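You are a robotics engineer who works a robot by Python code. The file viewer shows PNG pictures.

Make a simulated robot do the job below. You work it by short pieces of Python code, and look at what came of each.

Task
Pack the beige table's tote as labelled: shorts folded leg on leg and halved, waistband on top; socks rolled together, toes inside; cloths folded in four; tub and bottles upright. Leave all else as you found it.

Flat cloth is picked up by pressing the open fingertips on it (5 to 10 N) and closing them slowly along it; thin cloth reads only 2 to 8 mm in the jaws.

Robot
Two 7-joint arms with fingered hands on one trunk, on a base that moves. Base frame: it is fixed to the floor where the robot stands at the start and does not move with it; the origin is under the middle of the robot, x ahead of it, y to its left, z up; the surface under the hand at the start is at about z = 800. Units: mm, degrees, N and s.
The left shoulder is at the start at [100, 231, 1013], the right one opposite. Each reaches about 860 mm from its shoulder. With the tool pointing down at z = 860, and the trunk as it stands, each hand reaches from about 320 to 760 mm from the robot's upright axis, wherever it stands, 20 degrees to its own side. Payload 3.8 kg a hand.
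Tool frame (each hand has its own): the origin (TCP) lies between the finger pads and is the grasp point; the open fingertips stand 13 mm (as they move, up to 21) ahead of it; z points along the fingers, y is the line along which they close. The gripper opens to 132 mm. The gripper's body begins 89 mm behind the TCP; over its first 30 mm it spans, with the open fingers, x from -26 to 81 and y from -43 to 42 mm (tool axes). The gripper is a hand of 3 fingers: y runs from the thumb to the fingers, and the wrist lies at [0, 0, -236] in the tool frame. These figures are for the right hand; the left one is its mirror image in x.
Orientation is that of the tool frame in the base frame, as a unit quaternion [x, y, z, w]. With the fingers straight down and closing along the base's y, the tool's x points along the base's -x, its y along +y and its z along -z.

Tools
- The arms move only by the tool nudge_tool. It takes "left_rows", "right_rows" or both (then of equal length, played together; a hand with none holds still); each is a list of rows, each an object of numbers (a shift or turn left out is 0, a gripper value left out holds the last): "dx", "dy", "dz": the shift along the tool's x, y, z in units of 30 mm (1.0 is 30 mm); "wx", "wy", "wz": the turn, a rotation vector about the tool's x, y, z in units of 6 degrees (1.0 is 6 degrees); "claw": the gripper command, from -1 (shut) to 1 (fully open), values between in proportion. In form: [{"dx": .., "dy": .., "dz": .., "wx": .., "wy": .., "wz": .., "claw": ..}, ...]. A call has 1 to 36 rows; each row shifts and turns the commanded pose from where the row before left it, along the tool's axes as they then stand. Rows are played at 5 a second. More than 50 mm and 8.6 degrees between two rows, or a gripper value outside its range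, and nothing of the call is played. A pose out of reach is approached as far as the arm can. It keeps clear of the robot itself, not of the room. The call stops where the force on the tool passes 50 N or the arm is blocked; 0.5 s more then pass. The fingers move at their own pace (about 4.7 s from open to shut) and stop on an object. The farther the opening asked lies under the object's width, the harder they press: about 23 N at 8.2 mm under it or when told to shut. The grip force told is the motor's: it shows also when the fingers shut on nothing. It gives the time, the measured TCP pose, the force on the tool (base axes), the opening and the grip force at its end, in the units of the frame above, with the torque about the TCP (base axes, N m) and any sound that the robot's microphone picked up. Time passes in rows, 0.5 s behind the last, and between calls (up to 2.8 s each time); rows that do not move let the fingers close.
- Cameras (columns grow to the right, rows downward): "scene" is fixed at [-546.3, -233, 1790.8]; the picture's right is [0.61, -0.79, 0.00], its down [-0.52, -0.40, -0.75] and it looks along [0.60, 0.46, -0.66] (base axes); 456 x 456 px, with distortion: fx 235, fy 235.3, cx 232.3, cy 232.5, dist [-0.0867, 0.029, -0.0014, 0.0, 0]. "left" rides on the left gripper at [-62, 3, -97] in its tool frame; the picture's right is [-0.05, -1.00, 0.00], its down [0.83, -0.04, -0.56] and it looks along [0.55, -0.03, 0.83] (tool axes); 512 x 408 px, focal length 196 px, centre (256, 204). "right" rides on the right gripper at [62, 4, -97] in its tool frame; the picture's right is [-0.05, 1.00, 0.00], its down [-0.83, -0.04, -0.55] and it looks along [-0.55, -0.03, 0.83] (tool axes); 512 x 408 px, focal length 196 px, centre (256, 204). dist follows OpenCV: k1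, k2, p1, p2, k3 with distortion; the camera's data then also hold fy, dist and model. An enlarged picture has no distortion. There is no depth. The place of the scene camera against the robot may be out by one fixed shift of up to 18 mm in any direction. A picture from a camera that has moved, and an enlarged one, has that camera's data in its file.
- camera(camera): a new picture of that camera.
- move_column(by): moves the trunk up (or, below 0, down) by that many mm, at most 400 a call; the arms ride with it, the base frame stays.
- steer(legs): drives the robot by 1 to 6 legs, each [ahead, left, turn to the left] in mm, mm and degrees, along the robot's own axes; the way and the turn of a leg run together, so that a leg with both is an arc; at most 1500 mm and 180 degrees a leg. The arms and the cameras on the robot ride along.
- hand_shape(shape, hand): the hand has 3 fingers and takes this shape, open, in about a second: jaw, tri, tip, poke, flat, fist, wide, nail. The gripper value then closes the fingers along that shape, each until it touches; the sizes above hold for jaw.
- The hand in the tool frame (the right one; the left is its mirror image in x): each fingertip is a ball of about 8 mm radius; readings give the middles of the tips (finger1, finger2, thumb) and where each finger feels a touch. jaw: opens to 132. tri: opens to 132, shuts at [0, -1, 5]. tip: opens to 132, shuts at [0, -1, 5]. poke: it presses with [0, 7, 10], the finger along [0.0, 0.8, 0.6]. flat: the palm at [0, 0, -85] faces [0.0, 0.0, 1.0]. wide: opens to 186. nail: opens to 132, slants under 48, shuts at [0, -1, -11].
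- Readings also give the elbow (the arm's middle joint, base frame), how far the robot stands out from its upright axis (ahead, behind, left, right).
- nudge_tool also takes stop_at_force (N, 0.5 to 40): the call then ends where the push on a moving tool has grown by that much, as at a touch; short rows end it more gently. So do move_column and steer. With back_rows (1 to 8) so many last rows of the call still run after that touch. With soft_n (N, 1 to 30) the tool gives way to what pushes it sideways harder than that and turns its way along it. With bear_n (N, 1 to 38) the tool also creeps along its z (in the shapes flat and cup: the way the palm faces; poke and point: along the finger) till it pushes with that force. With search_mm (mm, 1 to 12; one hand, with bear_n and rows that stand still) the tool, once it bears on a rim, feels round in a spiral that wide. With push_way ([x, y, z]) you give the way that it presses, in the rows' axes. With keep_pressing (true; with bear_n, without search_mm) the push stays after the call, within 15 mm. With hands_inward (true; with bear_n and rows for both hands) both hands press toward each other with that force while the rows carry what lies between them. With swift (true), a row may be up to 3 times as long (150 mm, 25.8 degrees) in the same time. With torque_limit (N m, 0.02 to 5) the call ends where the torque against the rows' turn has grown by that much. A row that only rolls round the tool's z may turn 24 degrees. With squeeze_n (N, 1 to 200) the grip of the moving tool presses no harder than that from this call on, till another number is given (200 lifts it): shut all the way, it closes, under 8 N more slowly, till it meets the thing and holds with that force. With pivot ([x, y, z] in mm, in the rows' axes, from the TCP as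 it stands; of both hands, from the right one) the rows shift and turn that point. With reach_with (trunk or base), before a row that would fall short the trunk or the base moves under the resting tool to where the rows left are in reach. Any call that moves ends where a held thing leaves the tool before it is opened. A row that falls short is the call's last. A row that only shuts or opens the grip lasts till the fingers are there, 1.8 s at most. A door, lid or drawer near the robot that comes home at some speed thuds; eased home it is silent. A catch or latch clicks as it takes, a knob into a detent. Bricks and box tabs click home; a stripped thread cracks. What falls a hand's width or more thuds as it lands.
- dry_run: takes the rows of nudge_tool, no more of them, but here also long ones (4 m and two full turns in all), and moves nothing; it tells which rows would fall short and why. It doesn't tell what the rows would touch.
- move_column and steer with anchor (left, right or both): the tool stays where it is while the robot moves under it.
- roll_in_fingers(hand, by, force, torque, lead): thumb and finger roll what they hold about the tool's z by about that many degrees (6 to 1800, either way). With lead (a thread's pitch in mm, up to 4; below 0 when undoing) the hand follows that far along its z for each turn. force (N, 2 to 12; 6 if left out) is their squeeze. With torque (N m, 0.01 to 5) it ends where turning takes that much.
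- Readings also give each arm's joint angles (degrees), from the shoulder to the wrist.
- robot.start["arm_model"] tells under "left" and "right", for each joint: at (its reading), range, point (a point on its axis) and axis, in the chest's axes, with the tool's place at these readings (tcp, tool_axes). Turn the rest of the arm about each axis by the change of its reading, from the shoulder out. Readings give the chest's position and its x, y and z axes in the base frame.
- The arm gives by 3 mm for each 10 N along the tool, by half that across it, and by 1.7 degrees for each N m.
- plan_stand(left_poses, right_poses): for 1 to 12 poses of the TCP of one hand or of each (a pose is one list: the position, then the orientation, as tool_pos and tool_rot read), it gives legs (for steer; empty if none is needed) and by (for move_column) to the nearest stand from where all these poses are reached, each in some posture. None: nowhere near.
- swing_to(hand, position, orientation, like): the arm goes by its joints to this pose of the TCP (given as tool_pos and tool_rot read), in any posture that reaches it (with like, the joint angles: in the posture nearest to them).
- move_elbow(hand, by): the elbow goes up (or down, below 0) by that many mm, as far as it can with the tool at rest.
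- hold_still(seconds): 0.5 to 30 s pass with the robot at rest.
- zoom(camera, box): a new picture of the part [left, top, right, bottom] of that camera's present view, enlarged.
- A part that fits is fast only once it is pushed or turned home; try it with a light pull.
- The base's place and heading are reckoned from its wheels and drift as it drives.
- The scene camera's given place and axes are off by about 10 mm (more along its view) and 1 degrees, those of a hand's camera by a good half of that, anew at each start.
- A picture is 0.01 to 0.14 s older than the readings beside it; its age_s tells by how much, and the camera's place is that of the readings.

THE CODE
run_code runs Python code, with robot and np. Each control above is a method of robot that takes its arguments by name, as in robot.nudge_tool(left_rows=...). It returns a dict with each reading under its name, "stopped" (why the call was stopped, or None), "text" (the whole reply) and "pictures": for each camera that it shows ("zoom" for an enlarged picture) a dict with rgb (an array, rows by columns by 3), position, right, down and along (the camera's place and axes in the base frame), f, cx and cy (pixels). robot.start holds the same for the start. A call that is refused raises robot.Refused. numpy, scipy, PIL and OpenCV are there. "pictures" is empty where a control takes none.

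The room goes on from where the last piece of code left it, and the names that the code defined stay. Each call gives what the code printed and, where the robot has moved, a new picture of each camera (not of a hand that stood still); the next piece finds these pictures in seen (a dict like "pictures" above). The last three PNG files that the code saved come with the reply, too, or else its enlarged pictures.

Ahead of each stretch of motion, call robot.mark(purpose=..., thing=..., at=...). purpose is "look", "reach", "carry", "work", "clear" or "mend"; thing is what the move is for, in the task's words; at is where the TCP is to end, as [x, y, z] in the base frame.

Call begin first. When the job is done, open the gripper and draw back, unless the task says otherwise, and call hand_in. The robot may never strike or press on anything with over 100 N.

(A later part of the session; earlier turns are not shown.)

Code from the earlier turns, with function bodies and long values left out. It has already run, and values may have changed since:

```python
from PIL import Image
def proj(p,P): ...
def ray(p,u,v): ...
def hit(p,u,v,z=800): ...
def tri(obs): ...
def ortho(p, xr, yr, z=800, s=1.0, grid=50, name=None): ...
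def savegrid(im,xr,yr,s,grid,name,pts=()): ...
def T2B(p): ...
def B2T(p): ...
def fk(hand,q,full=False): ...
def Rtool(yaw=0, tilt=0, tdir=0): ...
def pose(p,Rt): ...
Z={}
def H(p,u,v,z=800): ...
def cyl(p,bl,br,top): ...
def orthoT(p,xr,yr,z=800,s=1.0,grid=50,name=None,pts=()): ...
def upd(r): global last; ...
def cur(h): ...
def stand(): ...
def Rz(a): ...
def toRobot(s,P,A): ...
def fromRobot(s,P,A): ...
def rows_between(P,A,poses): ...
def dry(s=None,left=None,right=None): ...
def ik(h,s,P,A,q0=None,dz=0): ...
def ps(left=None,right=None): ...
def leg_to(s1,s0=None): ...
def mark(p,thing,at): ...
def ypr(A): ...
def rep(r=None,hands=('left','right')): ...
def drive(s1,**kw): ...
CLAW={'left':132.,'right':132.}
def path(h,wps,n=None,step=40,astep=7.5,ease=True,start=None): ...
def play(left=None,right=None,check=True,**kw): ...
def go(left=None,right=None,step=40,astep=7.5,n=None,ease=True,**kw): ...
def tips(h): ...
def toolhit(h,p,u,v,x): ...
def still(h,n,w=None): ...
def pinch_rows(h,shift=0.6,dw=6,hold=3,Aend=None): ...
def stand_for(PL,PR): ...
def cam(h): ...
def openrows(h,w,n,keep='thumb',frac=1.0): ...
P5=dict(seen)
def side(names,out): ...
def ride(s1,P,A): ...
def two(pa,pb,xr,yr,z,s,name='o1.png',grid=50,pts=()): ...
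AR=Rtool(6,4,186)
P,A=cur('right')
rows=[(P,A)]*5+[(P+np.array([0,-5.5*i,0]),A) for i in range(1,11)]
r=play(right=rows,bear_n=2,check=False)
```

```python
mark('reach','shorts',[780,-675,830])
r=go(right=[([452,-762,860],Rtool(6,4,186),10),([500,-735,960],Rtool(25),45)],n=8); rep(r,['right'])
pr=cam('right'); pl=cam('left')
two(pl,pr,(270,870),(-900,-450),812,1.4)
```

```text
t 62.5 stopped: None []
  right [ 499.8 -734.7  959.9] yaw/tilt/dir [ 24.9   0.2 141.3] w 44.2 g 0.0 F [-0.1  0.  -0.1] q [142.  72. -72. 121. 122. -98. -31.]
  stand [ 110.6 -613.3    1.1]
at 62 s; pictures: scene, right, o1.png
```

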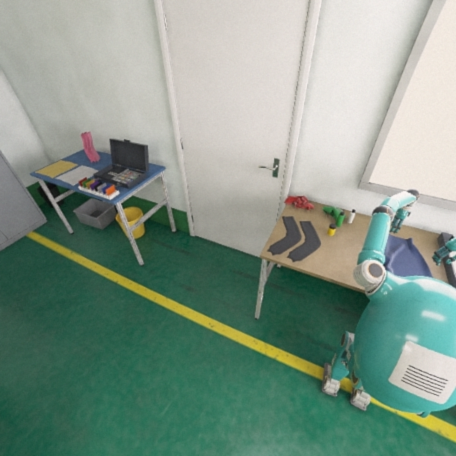

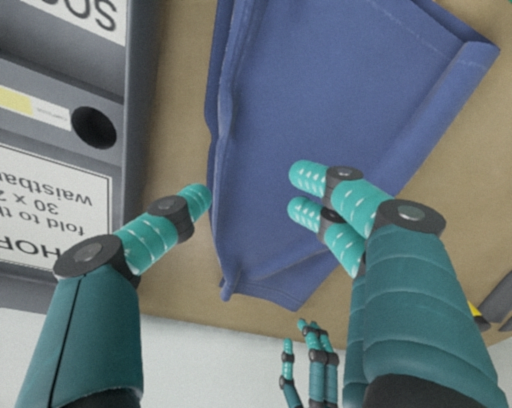

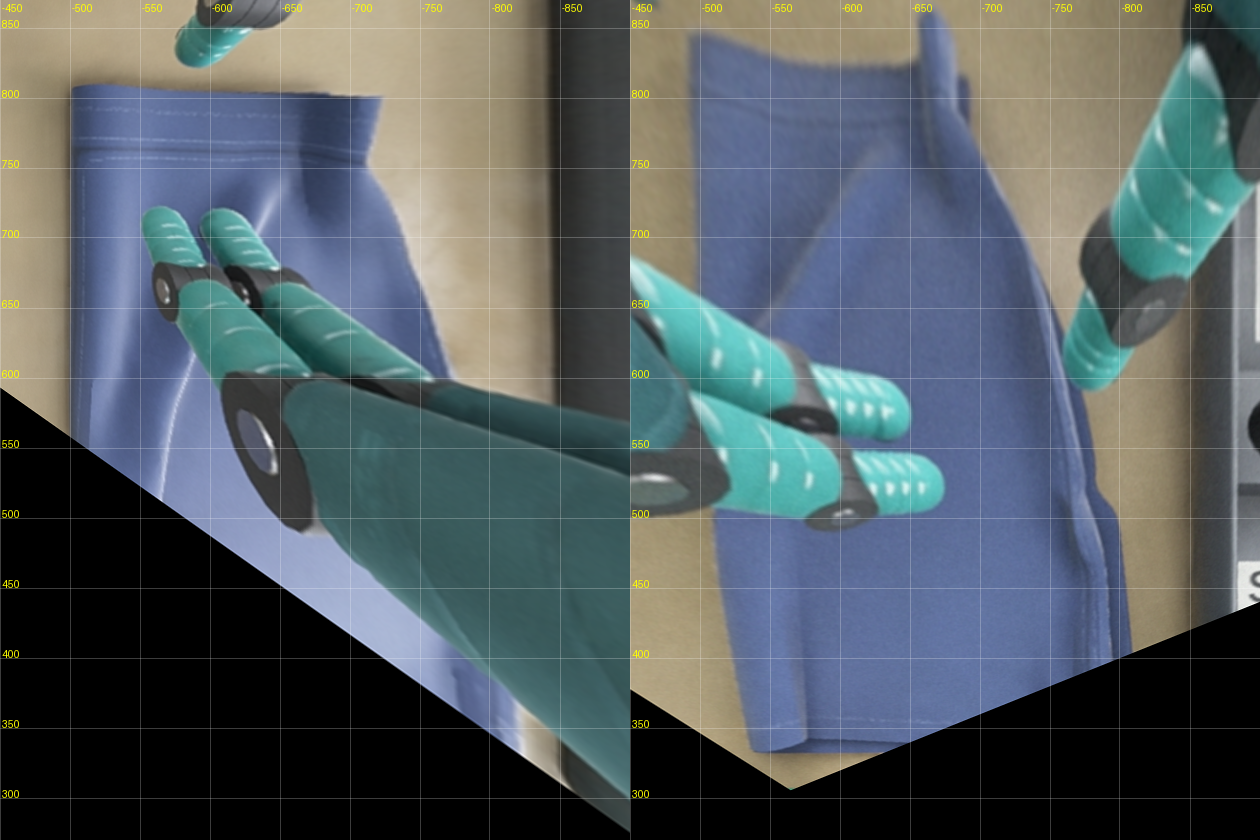

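```python
mark('reach','shorts',[784,-668,820])
r=go(left=[([780,-522,880],Rtool(90),52),([783,-512,865],Rtool(90),52)],right=[([690,-680,930],Rtool(65),52),([786,-645,870],Rtool(90),52)]); rep(r)
pr=cam('right'); pl=cam('left')
orthoT(pl,(680,880),(-760,-460),z=808,s=2.1,grid=25,name='t1.png',pts=tips('left'))
orthoT(pr,(680,880),(-760,-460),z=808,s=2.1,grid=25,name='t2.png',pts=tips('right'))
side(['t1.png','t2.png'],'o1.png')
```

```text
t 65.0 stopped: None []
  left [ 782.8 -511.5  864.8] yaw/tilt/dir [ 90.    0.3 102.3] w 52.0 g 0.1 F [ 0.2 -0.2  0. ] q [ 140.   35. -110.   43.  -56.   86.   32.]
  right [ 786.2 -644.5  869.1] yaw/tilt/dir [  90.     0.3 -141.1] w 51.2 g 0.1 F [ 0.   0.  -0.1] q [ 132.   25.  -77.   30.   95.  -99. -145.]
  stand [ 110.6 -613.4    1.1]
at 65 s; pictures: scene, right, left, o1.png
```

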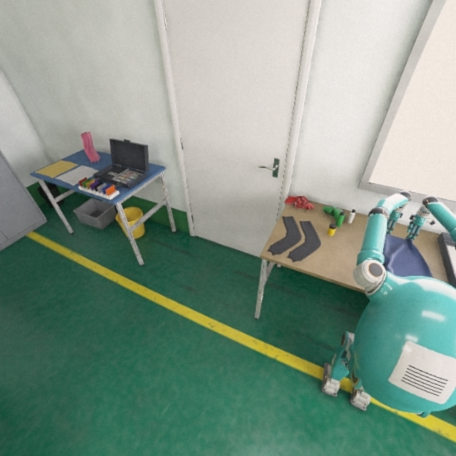

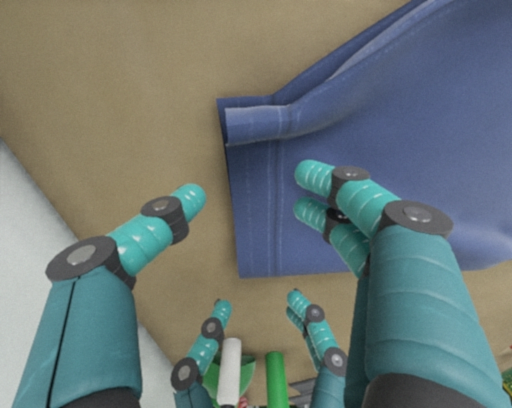

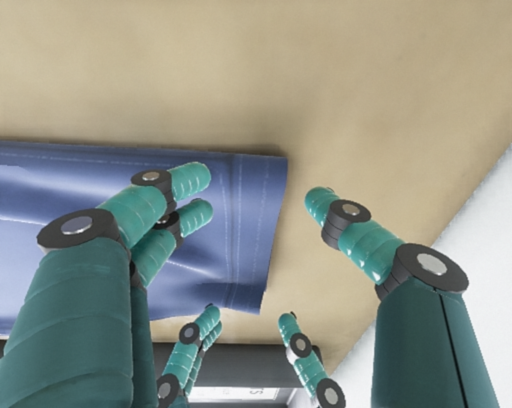

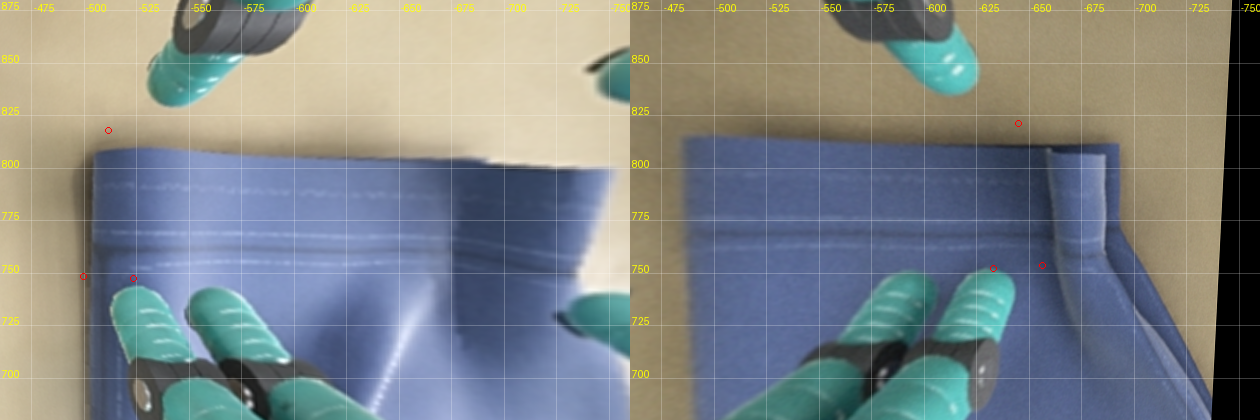

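```python
mark('reach','shorts',[789,-672,817])
AL=Rtool(90,1.5,180);AR=Rtool(90,1.5,180)   # thumb side a little lower
print(AL[:,1])
r=go(left=[([786,-522,845],AL),([786,-529,824],AL)],right=[([789,-645,830],AR),([789,-658,823],AR),([789,-672,822],AR)],n=7); rep(r)
r=play(left=still('left',5),right=still('right',5),bear_n=6,check=False); rep(r); print([l for l in r['text'].split('\n') if 'touch' in l or 'mean' in l])
```

```text
[-1.  0.  0.]
t 67.0 stopped: None []
  left [ 786.2 -529.   824.3] yaw/tilt/dir [  90.2    1.5 -179.7] w 51.6 g 0.1 F [ 0.3 -0.1  0.6] q [ 136.   30. -109.   37.  -56.   86.   31.]
  right [ 788.8 -671.7  822.6] yaw/tilt/dir [  90.     0.9 -170.9] w 51.8 g 0.1 F [-0.2  0.4  0. ] q [ 127.   31.  -80.   39.   97.  -94. -144.]
  stand [ 110.6 -613.3    1.1]
t 68.3 stopped: None []
  left [ 785.5 -529.4  820.7] yaw/tilt/dir [  90.2    1.7 -177.9] w 51.4 g 0.1 F [ 0.8 -0.3  5.3] q [ 136.   30. -109.   37.  -56.   85.   31.]
  right [ 788.1 -671.5  818.8] yaw/tilt/dir [  90.     1.  -176.7] w 51.6 g 0.0 F [0.6 0.3 4.4] q [ 127.   31.  -80.   39.   97.  -94. -144.]
  stand [ 110.6 -613.3    1.1]
['left_mean force: [0.51, -0.44, 3.14]', 'right_mean force: [0.41, 0.34, 3.08]']
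at 68 s; pictures: scene, right, left
```

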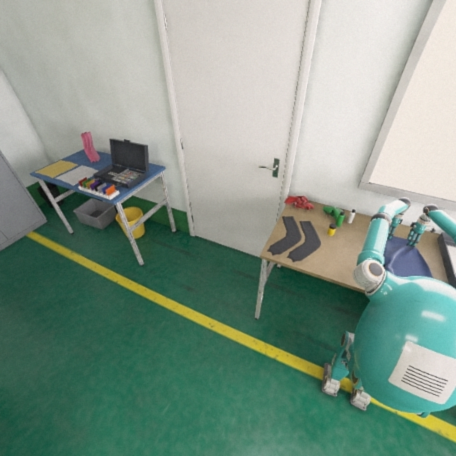

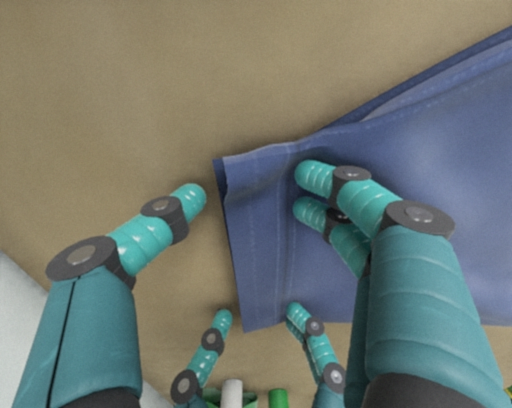

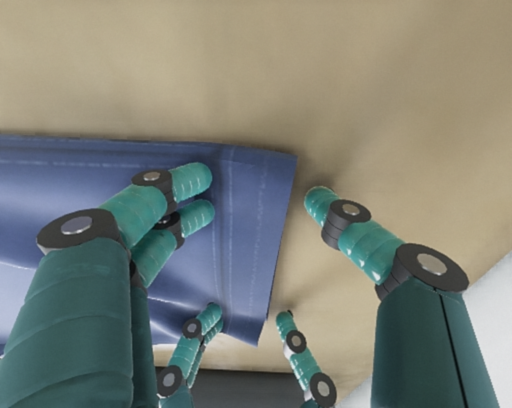

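```python
def scoop(h,yaw,side,dz=6.5,shift=0.9,dw=5,hold=3,pre=3,cap=11,wend=0):
    """side: 'thumb' or 'fingers' = the one that runs on the table; the other stays on the cloth"""
    P,A=cur(h); w0=CLAW[h]; n=int(np.ceil((w0-wend)/dw)); out=[]
    y=Rtool(yaw)[:,1]; sg=1 if side=='thumb' else -1
    td=yaw+90*sg
    def Aw(w): return Rtool(yaw,min(cap,np.degrees(np.arcsin(dz/(w+16)))),td)
    t0=A[2,1]*sg*(w0+16)   # present height lead of the scooping side
    for i in range(pre): out.append((P+np.array([0,0,-(dz-t0)/2]),Aw(w0),w0))
    for i in range(1,n+1):
        w=w0+(wend-w0)*i/n; out.append((out[pre-1][0]+sg*y*shift*(w0-w)/2,Aw(w),w))
    return out+[out[-1]]*hold
mark('work','shorts',[765,-672,817])
L_=scoop('left',90,'thumb');R_=scoop('right',90,'thumb')
print(dry(None,L_,R_).split('\n')[0])
r=play(left=L_[:3],right=R_[:3],bear_n=6,check=False); rep(r); print([l for l in r['text'].split('\n') if 'touch' in l or 'mean' in l])
```

```text
every row is in reach
t 69.4 stopped: None []
  left [ 785.9 -529.1  819.9] yaw/tilt/dir [ 89.8   4.7 179.7] w 51.8 g 0.1 F [0.9 0.1 6.4] q [ 133.   23. -108.   22.  -55.   93.   24.]
  right [ 789.1 -669.4  818.9] yaw/tilt/dir [ 90.6   5.3 175. ] w 50.8 g 0.2 F [-1.2  2.   6.9] q [ 128.   20.  -79.   16.   97.  -98. -156.]
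  stand [ 110.6 -613.3    1.1]
['left_mean force: [1.2, -0.16, 7.29]', 'left_touch: [-, -, [1.1, -39.5, 13.7]]', 'right_mean force: [-0.39, 1.18, 7.4]', 'right_touch: [-, -, [5.3, -36.8, 14.5]]']
at 69 s; pictures: scene, right, left
```

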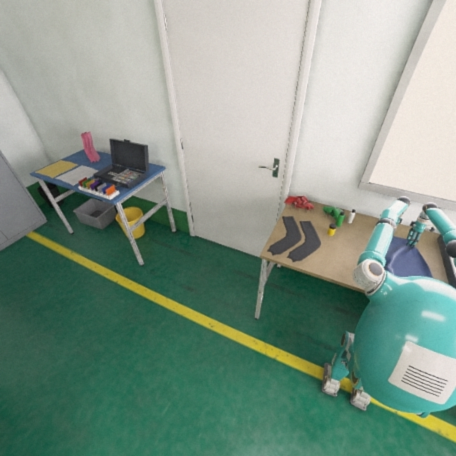

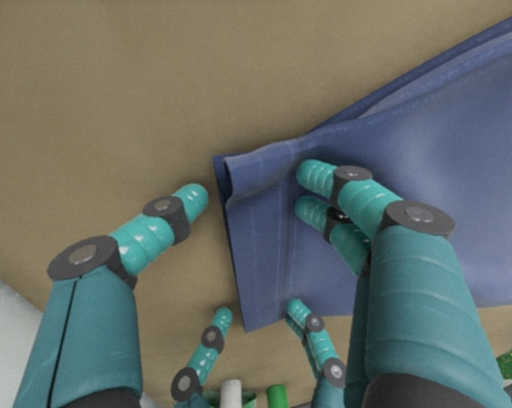

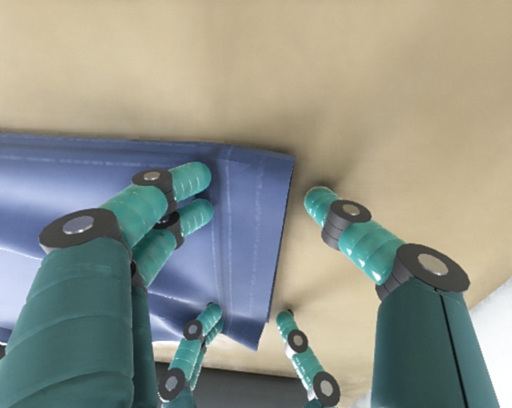

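```python
def scoop2(h,yaw,side,dz=5.5,shift=0.9,dw=5,hold=3,cap=9,wend=0):
    P,A=cur(h); w0=CLAW[h]; n=int(np.ceil((w0-wend)/dw)); out=[]
    y=Rtool(yaw)[:,1]; sg=1 if side=='thumb' else -1; td=yaw+90*sg
    for i in range(1,n+1):
        w=w0+(wend-w0)*i/n; out.append((P+sg*y*shift*(w0-w)/2,Rtool(yaw,min(cap,np.degrees(np.arcsin(dz/(w+16)))),td),w))
    return out+[out[-1]]*hold
def touch(r): print([l for l in r['text'].split('\n') if 'touch' in l or 'mean' in l])
r=play(left=scoop2('left',90,'thumb',cap=8),right=scoop2('right',90,'thumb',cap=8),bear_n=6,check=False); rep(r); touch(r)
```

```text
t 72.7 stopped: None []
  left [ 763.  -530.   820.5] yaw/tilt/dir [  90.1    8.5 -178.4] w 12.2 g 23.1 F [ 2.2 -1.4  6. ] q [ 135.   28. -108.   33.  -54.   93.   29.]
  right [ 765.6 -670.6  818.7] yaw/tilt/dir [  89.9    8.3 -178.9] w 8.0 g 23.8 F [1.6 1.7 6.9] q [ 127.   28.  -78.   32.   98. -101. -146.]
  stand [ 110.6 -613.3    1.1]
['left_mean force: [2.28, -1.51, 6.36]', 'right_mean force: [1.59, 1.69, 6.24]']
at 73 s; pictures: scene, right, left
```

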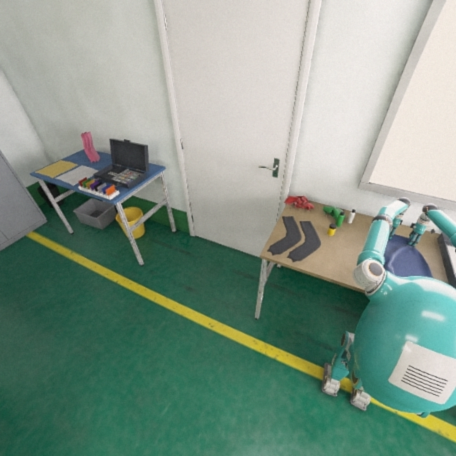

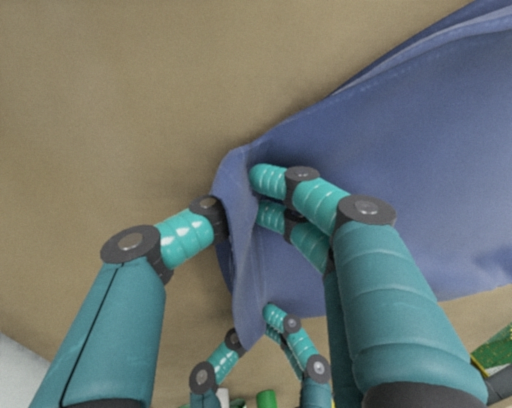

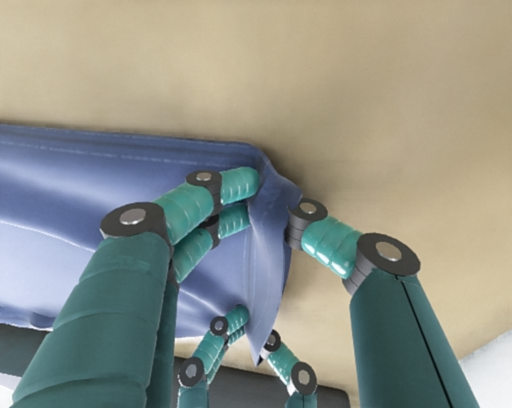

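```python
for ub in (-130,-170):
  for t in (45,60,70):
    A=Rtool(90,t,0)
    print(ub,t,dry((ub,-605,0),left=[([450,-530,935],Rtool(90,30,0)),([385,-530,850],A)],right=[([450,-671,935],Rtool(90,30,0)),([385,-671,850],A)]).split('\n')[0][:230])
mark('work','shorts',[690,-671,935])
r=go(left=[([752,-530,860],Rtool(90,0,0)),([725,-530,905],Rtool(90,15,0)),([695,-530,932],Rtool(90,30,0))],
     right=[([754,-671,860],Rtool(90,0,0)),([726,-671,905],Rtool(90,15,0)),([696,-671,932],Rtool(90,30,0))],n=10); rep(r)
```

```text
-130 45 every row is in reach
-130 60 every row is in reach
-130 70 every row is in reach
-170 45 every row is in reach
-170 60 every row is in reach
-170 70 every row is in reach
t 75.2 stopped: None []
  left [ 695.2 -529.9  928.6] yaw/tilt/dir [89.8 29.6 -0.1] w 6.0 g 22.6 F [ 0.8 -2.4 -0.8] q [ 155.   58. -104.  106.  -89.   70.   79.]
  right [ 696.7 -670.6  928.7] yaw/tilt/dir [89.7 29.7 -0.3] w 6.0 g 23.1 F [-0.4  2.2 -0.7] q [ 134.   57.  -75.  106.   79.  -89. -100.]
  stand [ 110.7 -613.4    1.1]
at 75 s; pictures: scene, right, left
```

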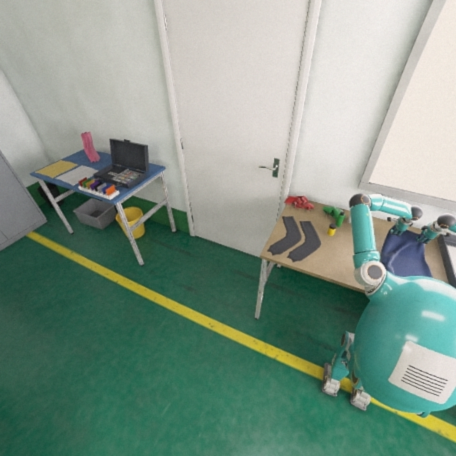

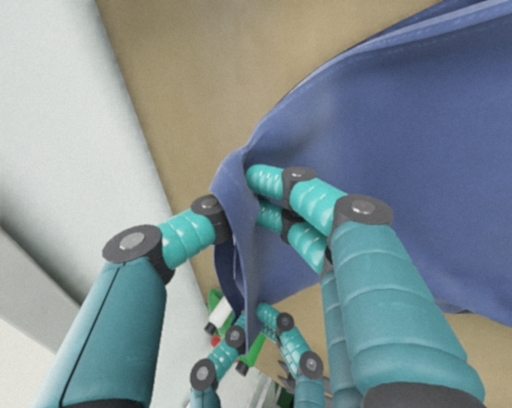

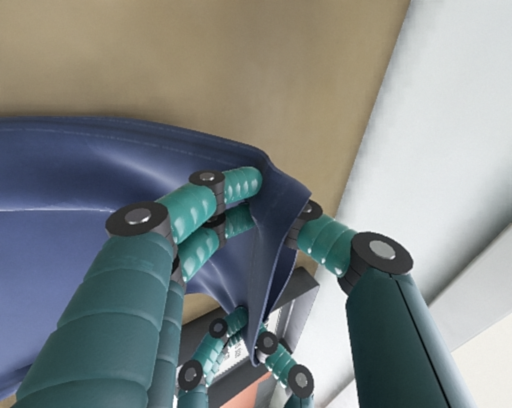

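```python
mark('work','shorts',[460,-671,929])
s=stand(); r=drive((s[0]-235,s[1]-3,s[2])); rep(r)
pr=cam('right'); pl=cam('left')
two(pl,pr,(270,700),(-900,-450),810,1.4)
z=robot.zoom(camera='scene',box=[366,200,456,300])['pictures']['zoom']; Image.fromarray(z['rgb']).save('a.png')
```

```text
t 77.4 stopped: None []
  left [ 462.3 -534.1  928.9] yaw/tilt/dir [89.3 29.9 -0.3] w 6.0 g 23.3 F [ 0.9 -2.1 -0.3] q [ 155.   58. -104.  106.  -90.   70.   79.]
  right [ 462.9 -674.9  928.4] yaw/tilt/dir [89.5 29.6 -0.5] w 6.0 g 22.9 F [-0.2  2.  -0.6] q [ 134.   57.  -75.  106.   79.  -89. -101.]
  stand [-124.4 -606.     0.5]
at 78 s; pictures: scene, right, left, o1.png, a.png
```

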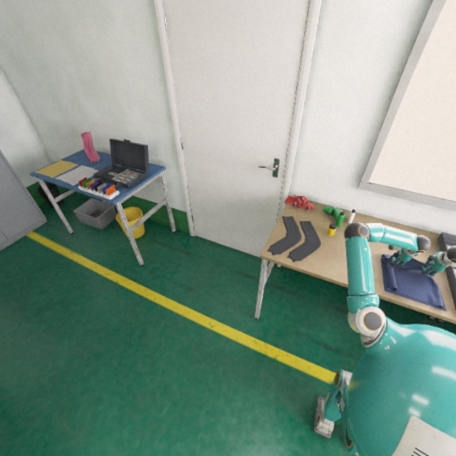

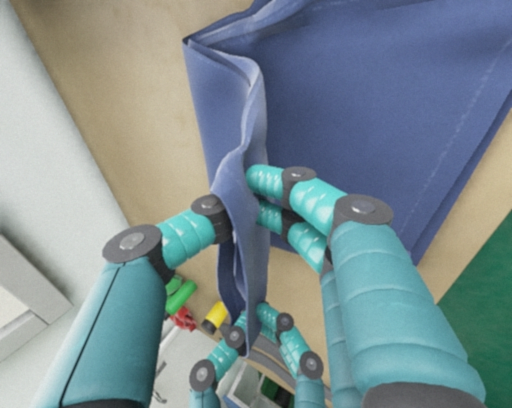

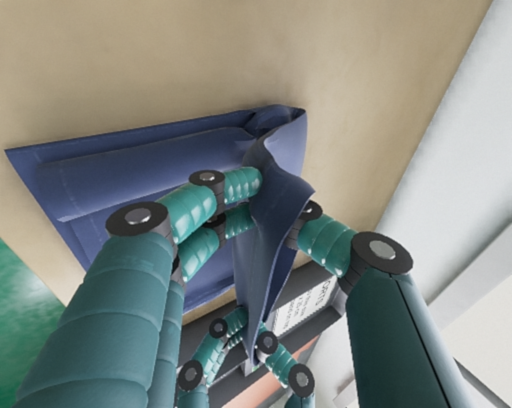

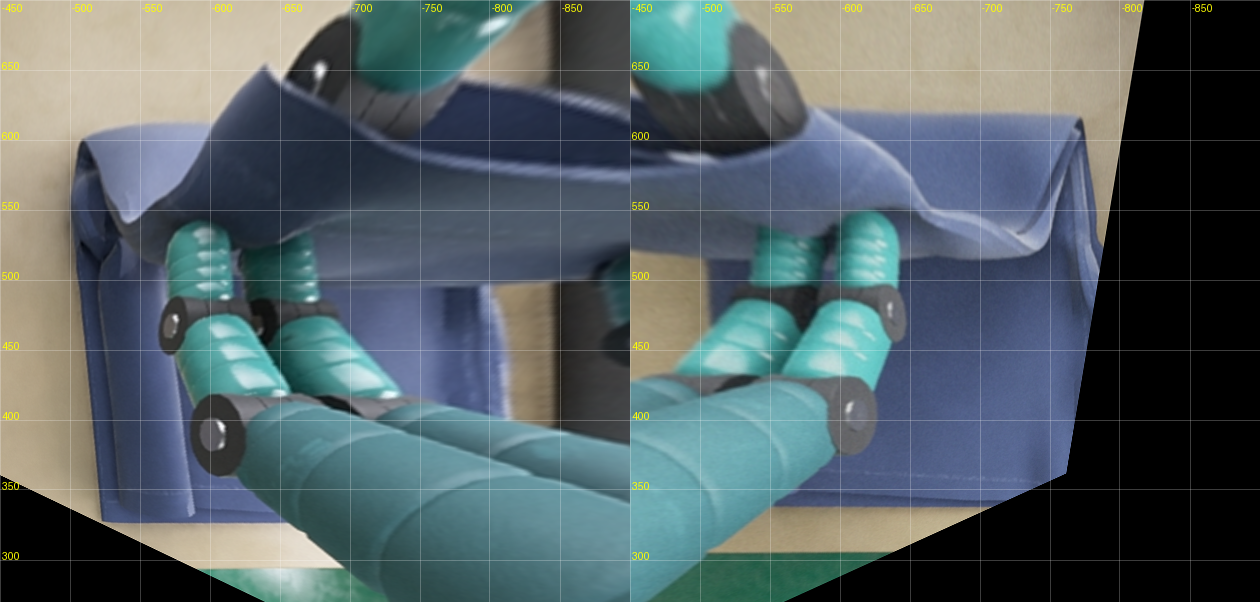

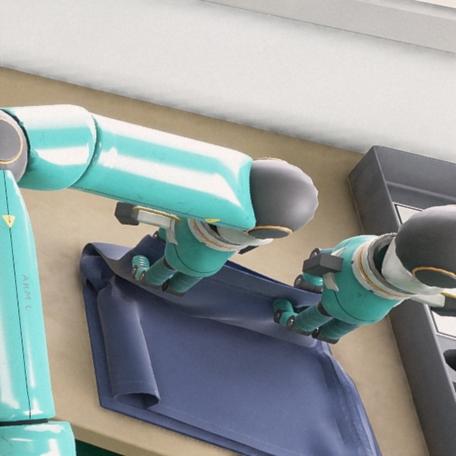

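```python
mark('work','shorts',[384,-678,848])
r=go(left=[([420,-536,905],Rtool(90,48,0)),([392,-538,868],Rtool(90,62,0)),([384,-538,850],Rtool(90,64,0))],
     right=[([420,-676,905],Rtool(90,48,0)),([392,-677,868],Rtool(90,62,0)),([384,-677,850],Rtool(90,64,0))],n=11); rep(r)
z=robot.zoom(camera='scene',box=[366,220,456,310])['pictures']['zoom']
```

```text
t 80.3 stopped: None []
  left [ 383.9 -538.1  849.8] yaw/tilt/dir [89.7 63.7 -0.1] w 5.6 g 22.6 F [ 0.7 -0.5 -0.1] q [ 145.   46. -115.  142. -146.   96.  136.]
  right [ 384.2 -676.9  849.2] yaw/tilt/dir [90.1 64.  -0.1] w 6.0 g 22.7 F [ 0.1  0.5 -0.3] q [ 124.   50.  -94.  142.   27. -108.  -62.]
  stand [-124.7 -605.9    0.5]
at 80 s; pictures: scene, right, left, 166_zoom.png
```

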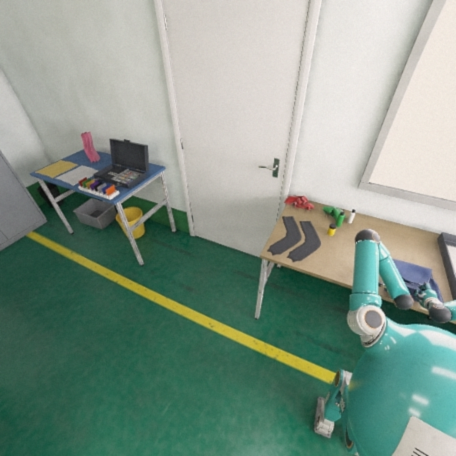

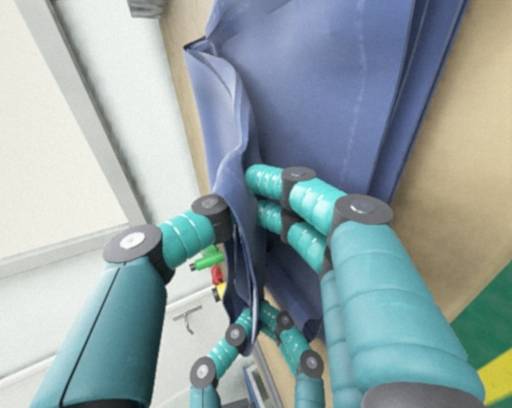

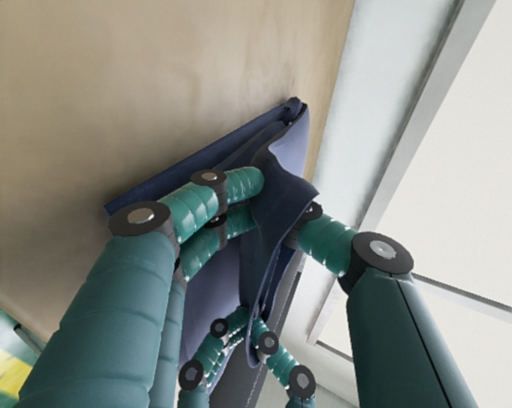

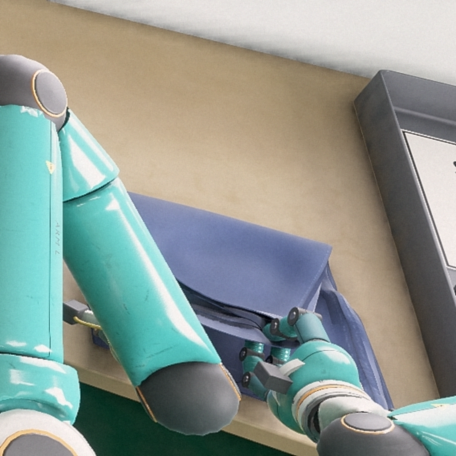

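```python
mark('clear','shorts',[330,-677,900])
oL=openrows('left',28,4,keep='fingers',frac=1.0); oR=openrows('right',28,4,keep='fingers',frac=1.0)
CLAW['left']=CLAW['right']=28.
def wp(v): return [([365,v,846],Rtool(90,48,0),30),([335,v,838],Rtool(90,35,0),30),([312,v,838],Rtool(90,28,0),32),([310,v,880],Rtool(90,20,0),40),([400,v,950],Rtool(90,10,0),52)]
pL=path('left',wp(-538),n=16,start=oL[-1][:2]); pR=path('right',wp(-677),n=16,start=oR[-1][:2])
r=play(left=oL+pL,right=oR+pR); rep(r)
z=robot.zoom(camera='scene',box=[366,220,456,310])['pictures']['zoom']
```

```text
t 84.8 stopped: None []
  left [ 399.2 -538.   949.8] yaw/tilt/dir [90.2 10.1  0.9] w 51.2 g 0.1 F [0.  0.3 0.1] q [150.  57. -91.  99. -70.  86.  71.]
  right [ 399.7 -677.   950.5] yaw/tilt/dir [90.3  9.9 -0.4] w 51.2 g 0.0 F [-0.2  0.1  0. ] q [ 134.   55.  -68.   98.  100. -100. -105.]
  stand [-124.8 -606.     0.5]
at 85 s; pictures: scene, right, left, 170_zoom.png
```

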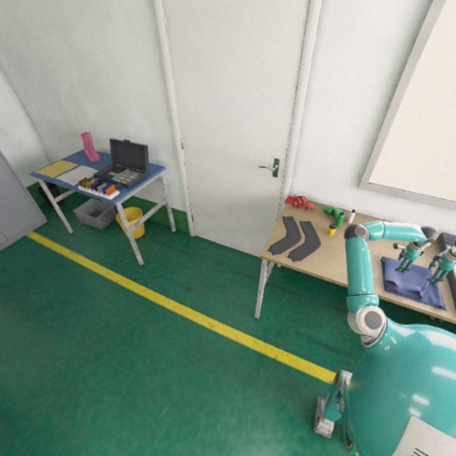

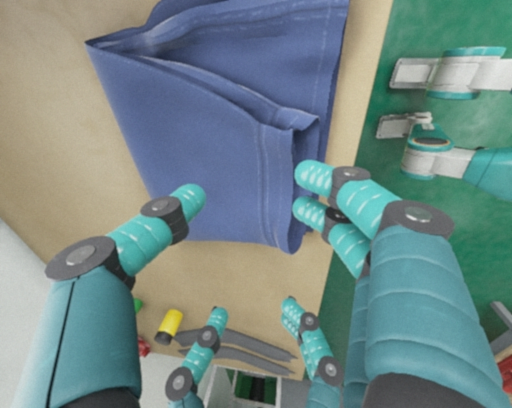

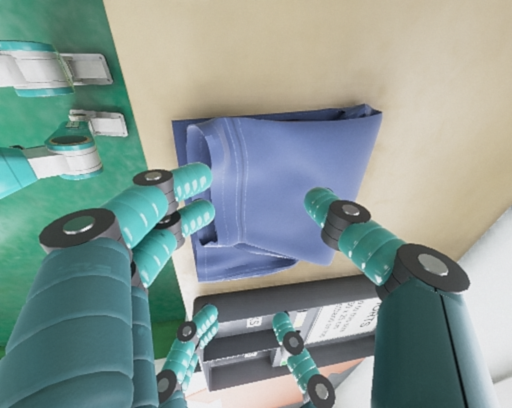

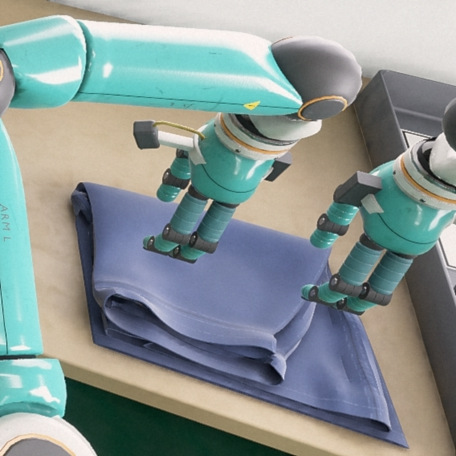

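```python
P8=dict(seen)
two(P8['left'],P8['right'],(270,700),(-900,-450),815,1.4)
for nm,l,r_ in [('fold right',(329,265),(86,42)),('waist left',(188,125),(292,253))]:
    X,e=tri([(P8['left'],*l),(P8['right'],*r_)]);print(nm,B2T(X),e)
# tote from earlier pictures
orthoT(Z['tote1'],(280,980),(-1350,-850),z=807,s=1.2,name='t1.png'); orthoT(Z['tote1'],(280,980),(-1350,-850),z=867,s=1.2,name='t2.png'); side(['t1.png','t2.png'],'o2.png')
orthoT(P5['right'],(280,980),(-1350,-800),z=807,s=1.1,name='t1.png'); orthoT(P5['right'],(280,980),(-1350,-800),z=867,s=1.1,name='t2.png'); side(['t1.png','t2.png'],'o3.png')
```

```text
fold right [ 577.7 -771.4  831.8] [4.161379115997727, 4.161379115997741]
waist left [ 362.6 -518.8  846.6] [10.130551680439476, 10.130551680439483]
at 85 s; pictures: o1.png, o2.png, o3.png
```

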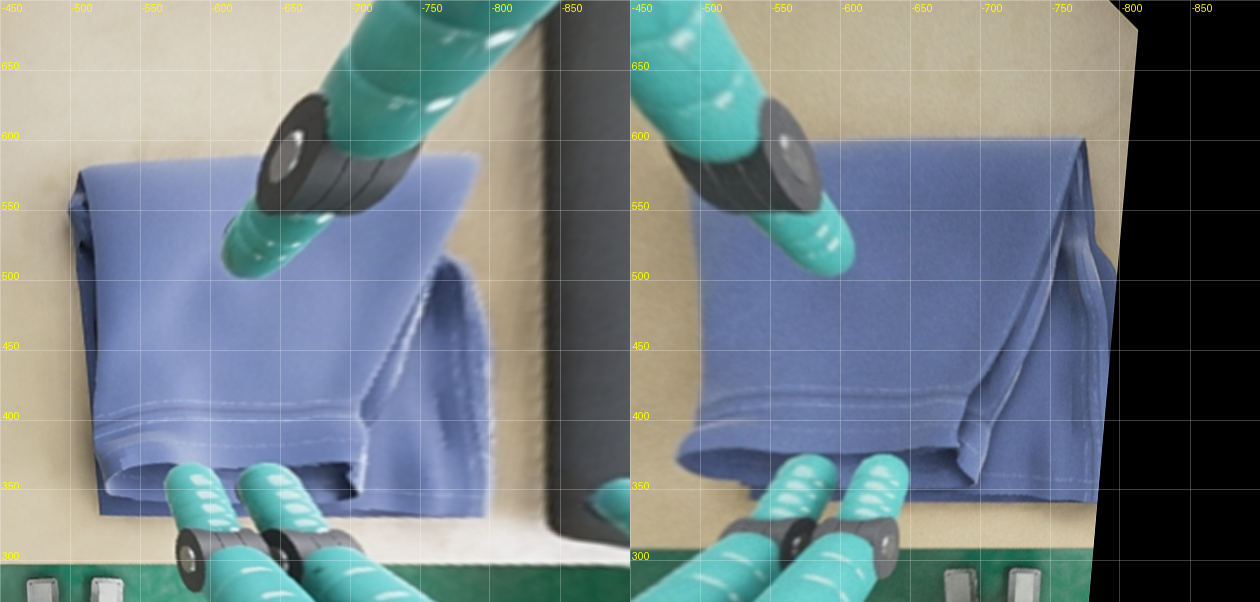

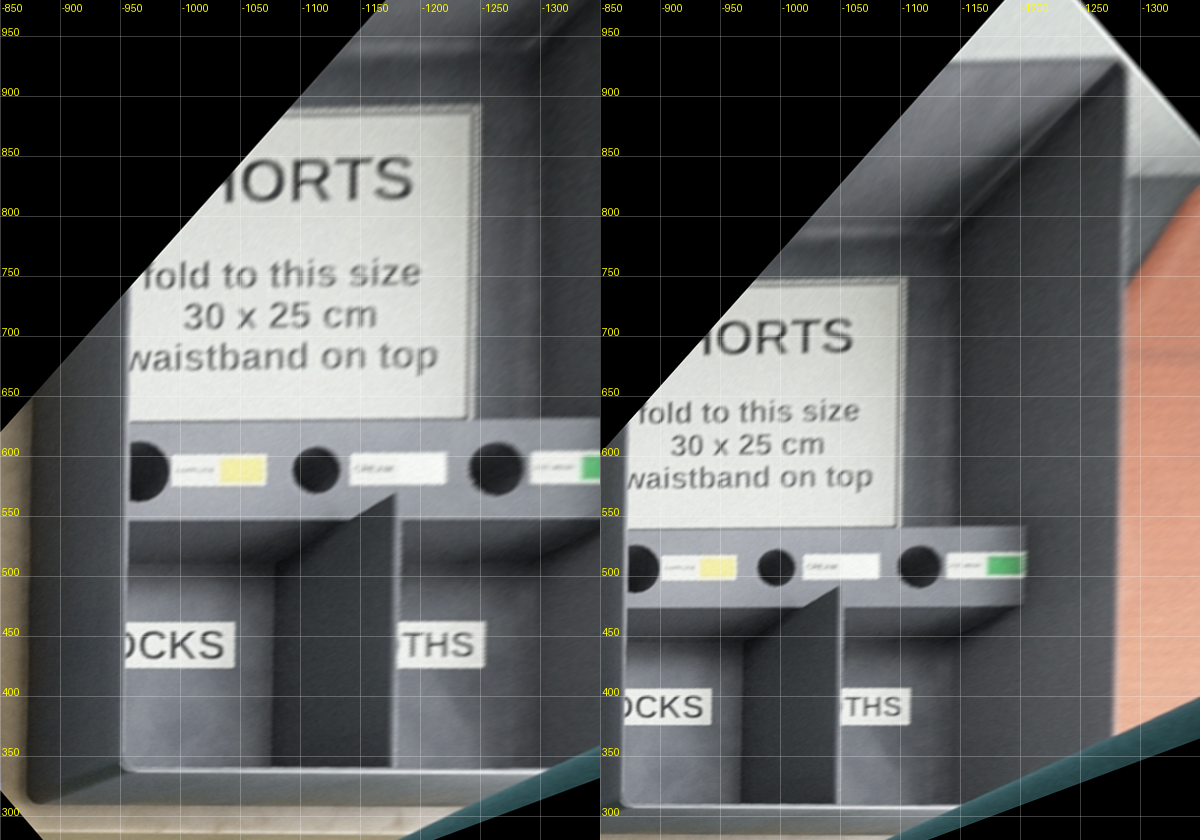

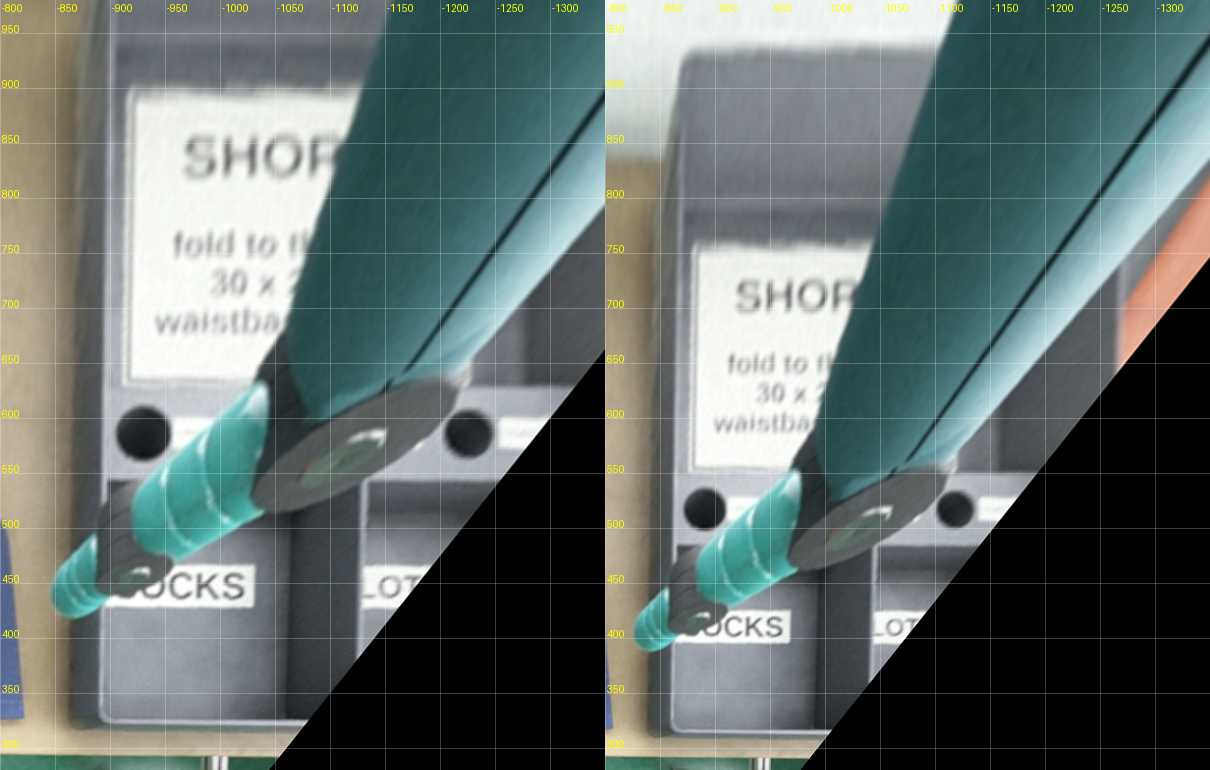

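```python
mark('reach','shorts',[560,-738,822])
r=drive((0,-638,0)); rep(r)
r=go(left=[([562,-537,880],Rtool(90,2,180),58)],right=[([564,-738,880],Rtool(90,2,180),58)],n=5); rep(r)
pr=cam('right'); pl=cam('left')
orthoT(pl,(450,650),(-800,-460),z=818,s=1.85,grid=25,name='t1.png',pts=tips('left'))
orthoT(pr,(450,650),(-800,-460),z=818,s=1.85,grid=25,name='t2.png',pts=tips('right'))
side(['t1.png','t2.png'],'o1.png')
```

```text
t 86.3 stopped: None []
  left [ 524.2 -575.2  949.6] yaw/tilt/dir [89.5 10.2  0.5] w 51.2 g 0.0 F [ 0.1  0.4 -0.1] q [150.  57. -91.  99. -70.  86.  71.]
  right [ 523.6 -714.3  950. ] yaw/tilt/dir [89.6 10.  -1.2] w 51.2 g 0.0 F [0.3 0.1 0. ] q [ 134.   55.  -68.   99.  100. -100. -105.]
  stand [  -1.6 -643.3   -0.1]
t 87.8 stopped: None []
  left [ 562.1 -537.2  880.4] yaw/tilt/dir [  90.     2.1 -174.8] w 57.2 g 0.0 F [ 0.2 -0.1  0.1] q [139.  56. -93.  85. -67.  88.  57.]
  right [ 563.8 -738.1  879.9] yaw/tilt/dir [ 90.    2.1 173.9] w 56.8 g 0.1 F [ 0.  -0.1  0. ] q [ 126.   52.  -70.   83.  101. -100. -119.]
  stand [  -1.1 -643.4   -0.1]
at 88 s; pictures: scene, right, left, o1.png
```

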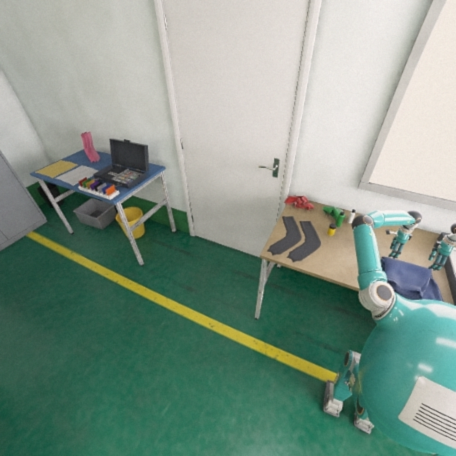

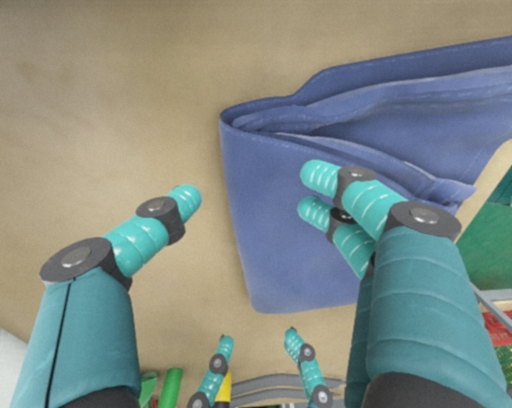

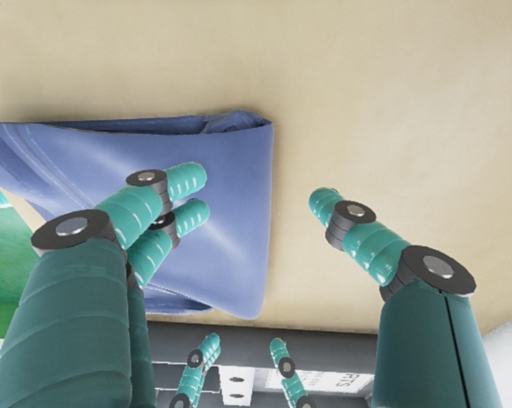

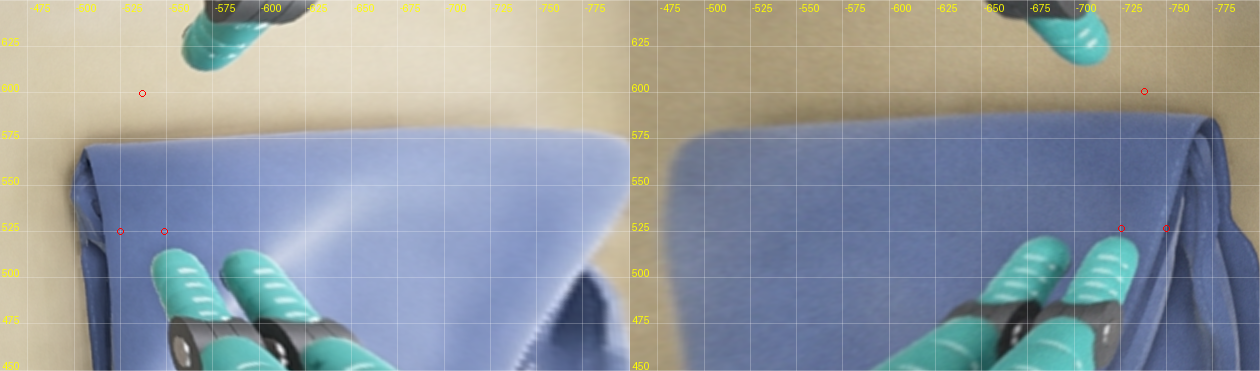

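```python
mark('reach','shorts',[567,-731,821])
A=Rtool(90,8.5,180)
r=go(left=[([555,-541,850],A),([555,-541,826],A)],right=[([568,-731,850],A),([568,-731,826],A)],n=5)
r=play(left=still('left',5),right=still('right',5),bear_n=6,check=False); rep(r); touch(r)
```

```text
t 90.8 stopped: None []
  left [ 554.  -540.5  822.2] yaw/tilt/dir [ 90.    8.3 179.4] w 57.2 g 0.2 F [0.8 0.9 4.8] q [133.  53. -94.  82. -66.  87.  56.]
  right [ 567.3 -730.3  820.1] yaw/tilt/dir [  89.8    7.9 -179.8] w 57.2 g 0.1 F [0.9 0.1 4.9] q [ 121.   48.  -73.   77.  101.  -98. -122.]
  stand [   1.  -641.6   -0.1]
['left_mean force: [0.49, 0.47, 2.63]', 'left_touch: [-, -, [1.0, -40.7, 13.4]]', 'right_mean force: [0.54, 0.04, 2.63]', 'right_touch: [-, -, [1.2, -41.6, 13.9]]']
at 91 s; pictures: scene, right, left
```

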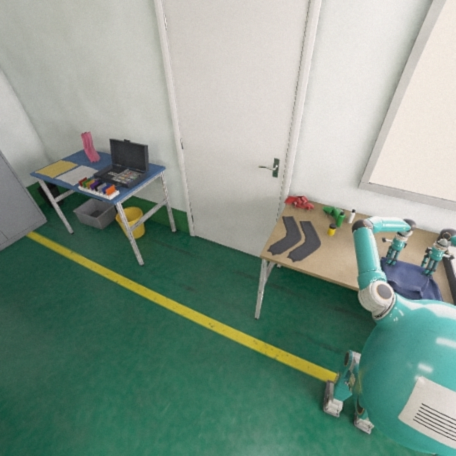

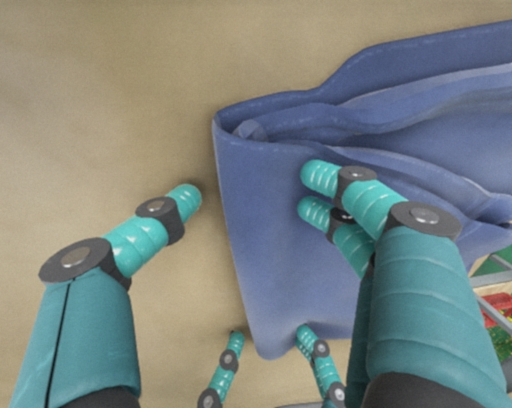

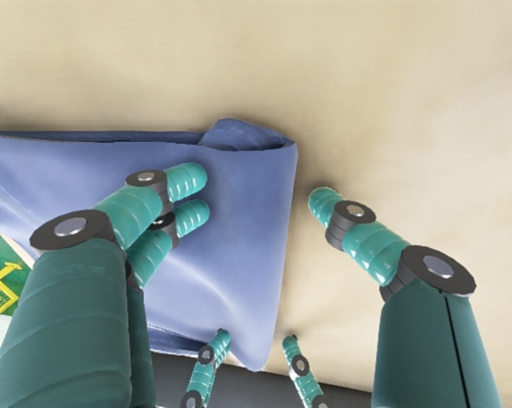

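```python
mark('reach','shorts',[543,-731,821])
r=play(left=scoop2('left',90,'thumb',dz=9.5,cap=13,shift=0.85),right=scoop2('right',90,'thumb',dz=9.5,cap=13,shift=0.85),bear_n=6,check=False); rep(r); touch(r)
```

```text
t 94.3 stopped: None []
  left [ 530.2 -541.6  823.4] yaw/tilt/dir [  89.9   12.7 -179.6] w 16.4 g 23.0 F [ 2.3 -0.4  6.2] q [133.  53. -93.  84. -63.  89.  57.]
  right [ 542.9 -729.8  821.4] yaw/tilt/dir [  90.1   13.6 -179.9] w 16.2 g 23.4 F [1.5 1.8 5.8] q [ 120.   48.  -72.   78.  105. -102. -121.]
  stand [   0.9 -641.6   -0.1]
['left_mean force: [2.46, -0.31, 6.17]', 'right_mean force: [1.36, 1.89, 6.11]']
at 94 s; pictures: scene, right, left
```

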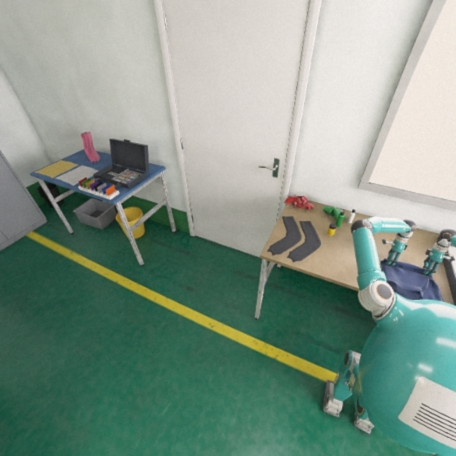

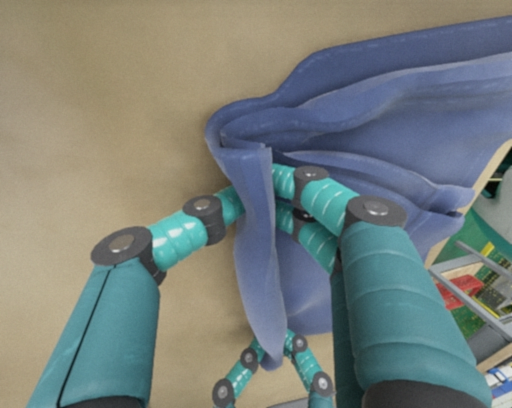

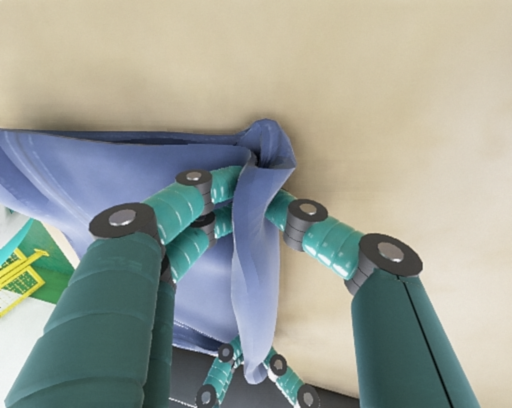

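```python
print('left leg foot',H(seen['scene'],256.5,318,0))
mark('carry','shorts',[836,-1129,830])
s4=(60,-1000,0)
for t in (20,30):
  print(dry(s4,left=[([625,-941,1085],Rtool(90,15,0)),([762,-941,910],Rtool(90,t,0)),([838,-941,825],Rtool(90,t,0))],right=[([625,-1129,1085],Rtool(90,15,0)),([762,-1129,910],Rtool(90,t,0)),([838,-1129,825],Rtool(90,t,0))]).split('\n')[0][:250])
r=go(left=[([525,-541,870],Rtool(90,8,180)),([500,-543,960],Rtool(90,4,0)),([515,-555,1040],Rtool(90,12,0)),([560,-583,1085],Rtool(90,18,0))],
     right=[([536,-729,870],Rtool(90,8,180)),([507,-731,960],Rtool(90,4,0)),([517,-743,1040],Rtool(90,12,0)),([560,-771,1085],Rtool(90,18,0))],n=15); rep(r)
z=robot.zoom(camera='scene',box=[366,200,456,300])['pictures']['zoom']
```

```text
left leg foot [379.9 119.2   0. ]
every row is in reach
every row is in reach
t 98.4 stopped: None []
  left [ 561.4 -582.5 1082.4] yaw/tilt/dir [90.2 17.7  0.3] w 13.2 g 22.6 F [ 0.  -0.7 -1. ] q [158.  52. -86.  79. -71.  98.  62.]
  right [ 559.2 -771.8 1082.2] yaw/tilt/dir [90.2 18.4 -0.8] w 13.2 g 22.7 F [-0.1  0.8 -1.5] q [ 148.   61.  -71.   86.  101. -106. -121.]
  stand [   0.9 -641.6   -0.1]
at 99 s; pictures: scene, right, left, 188_zoom.png
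```

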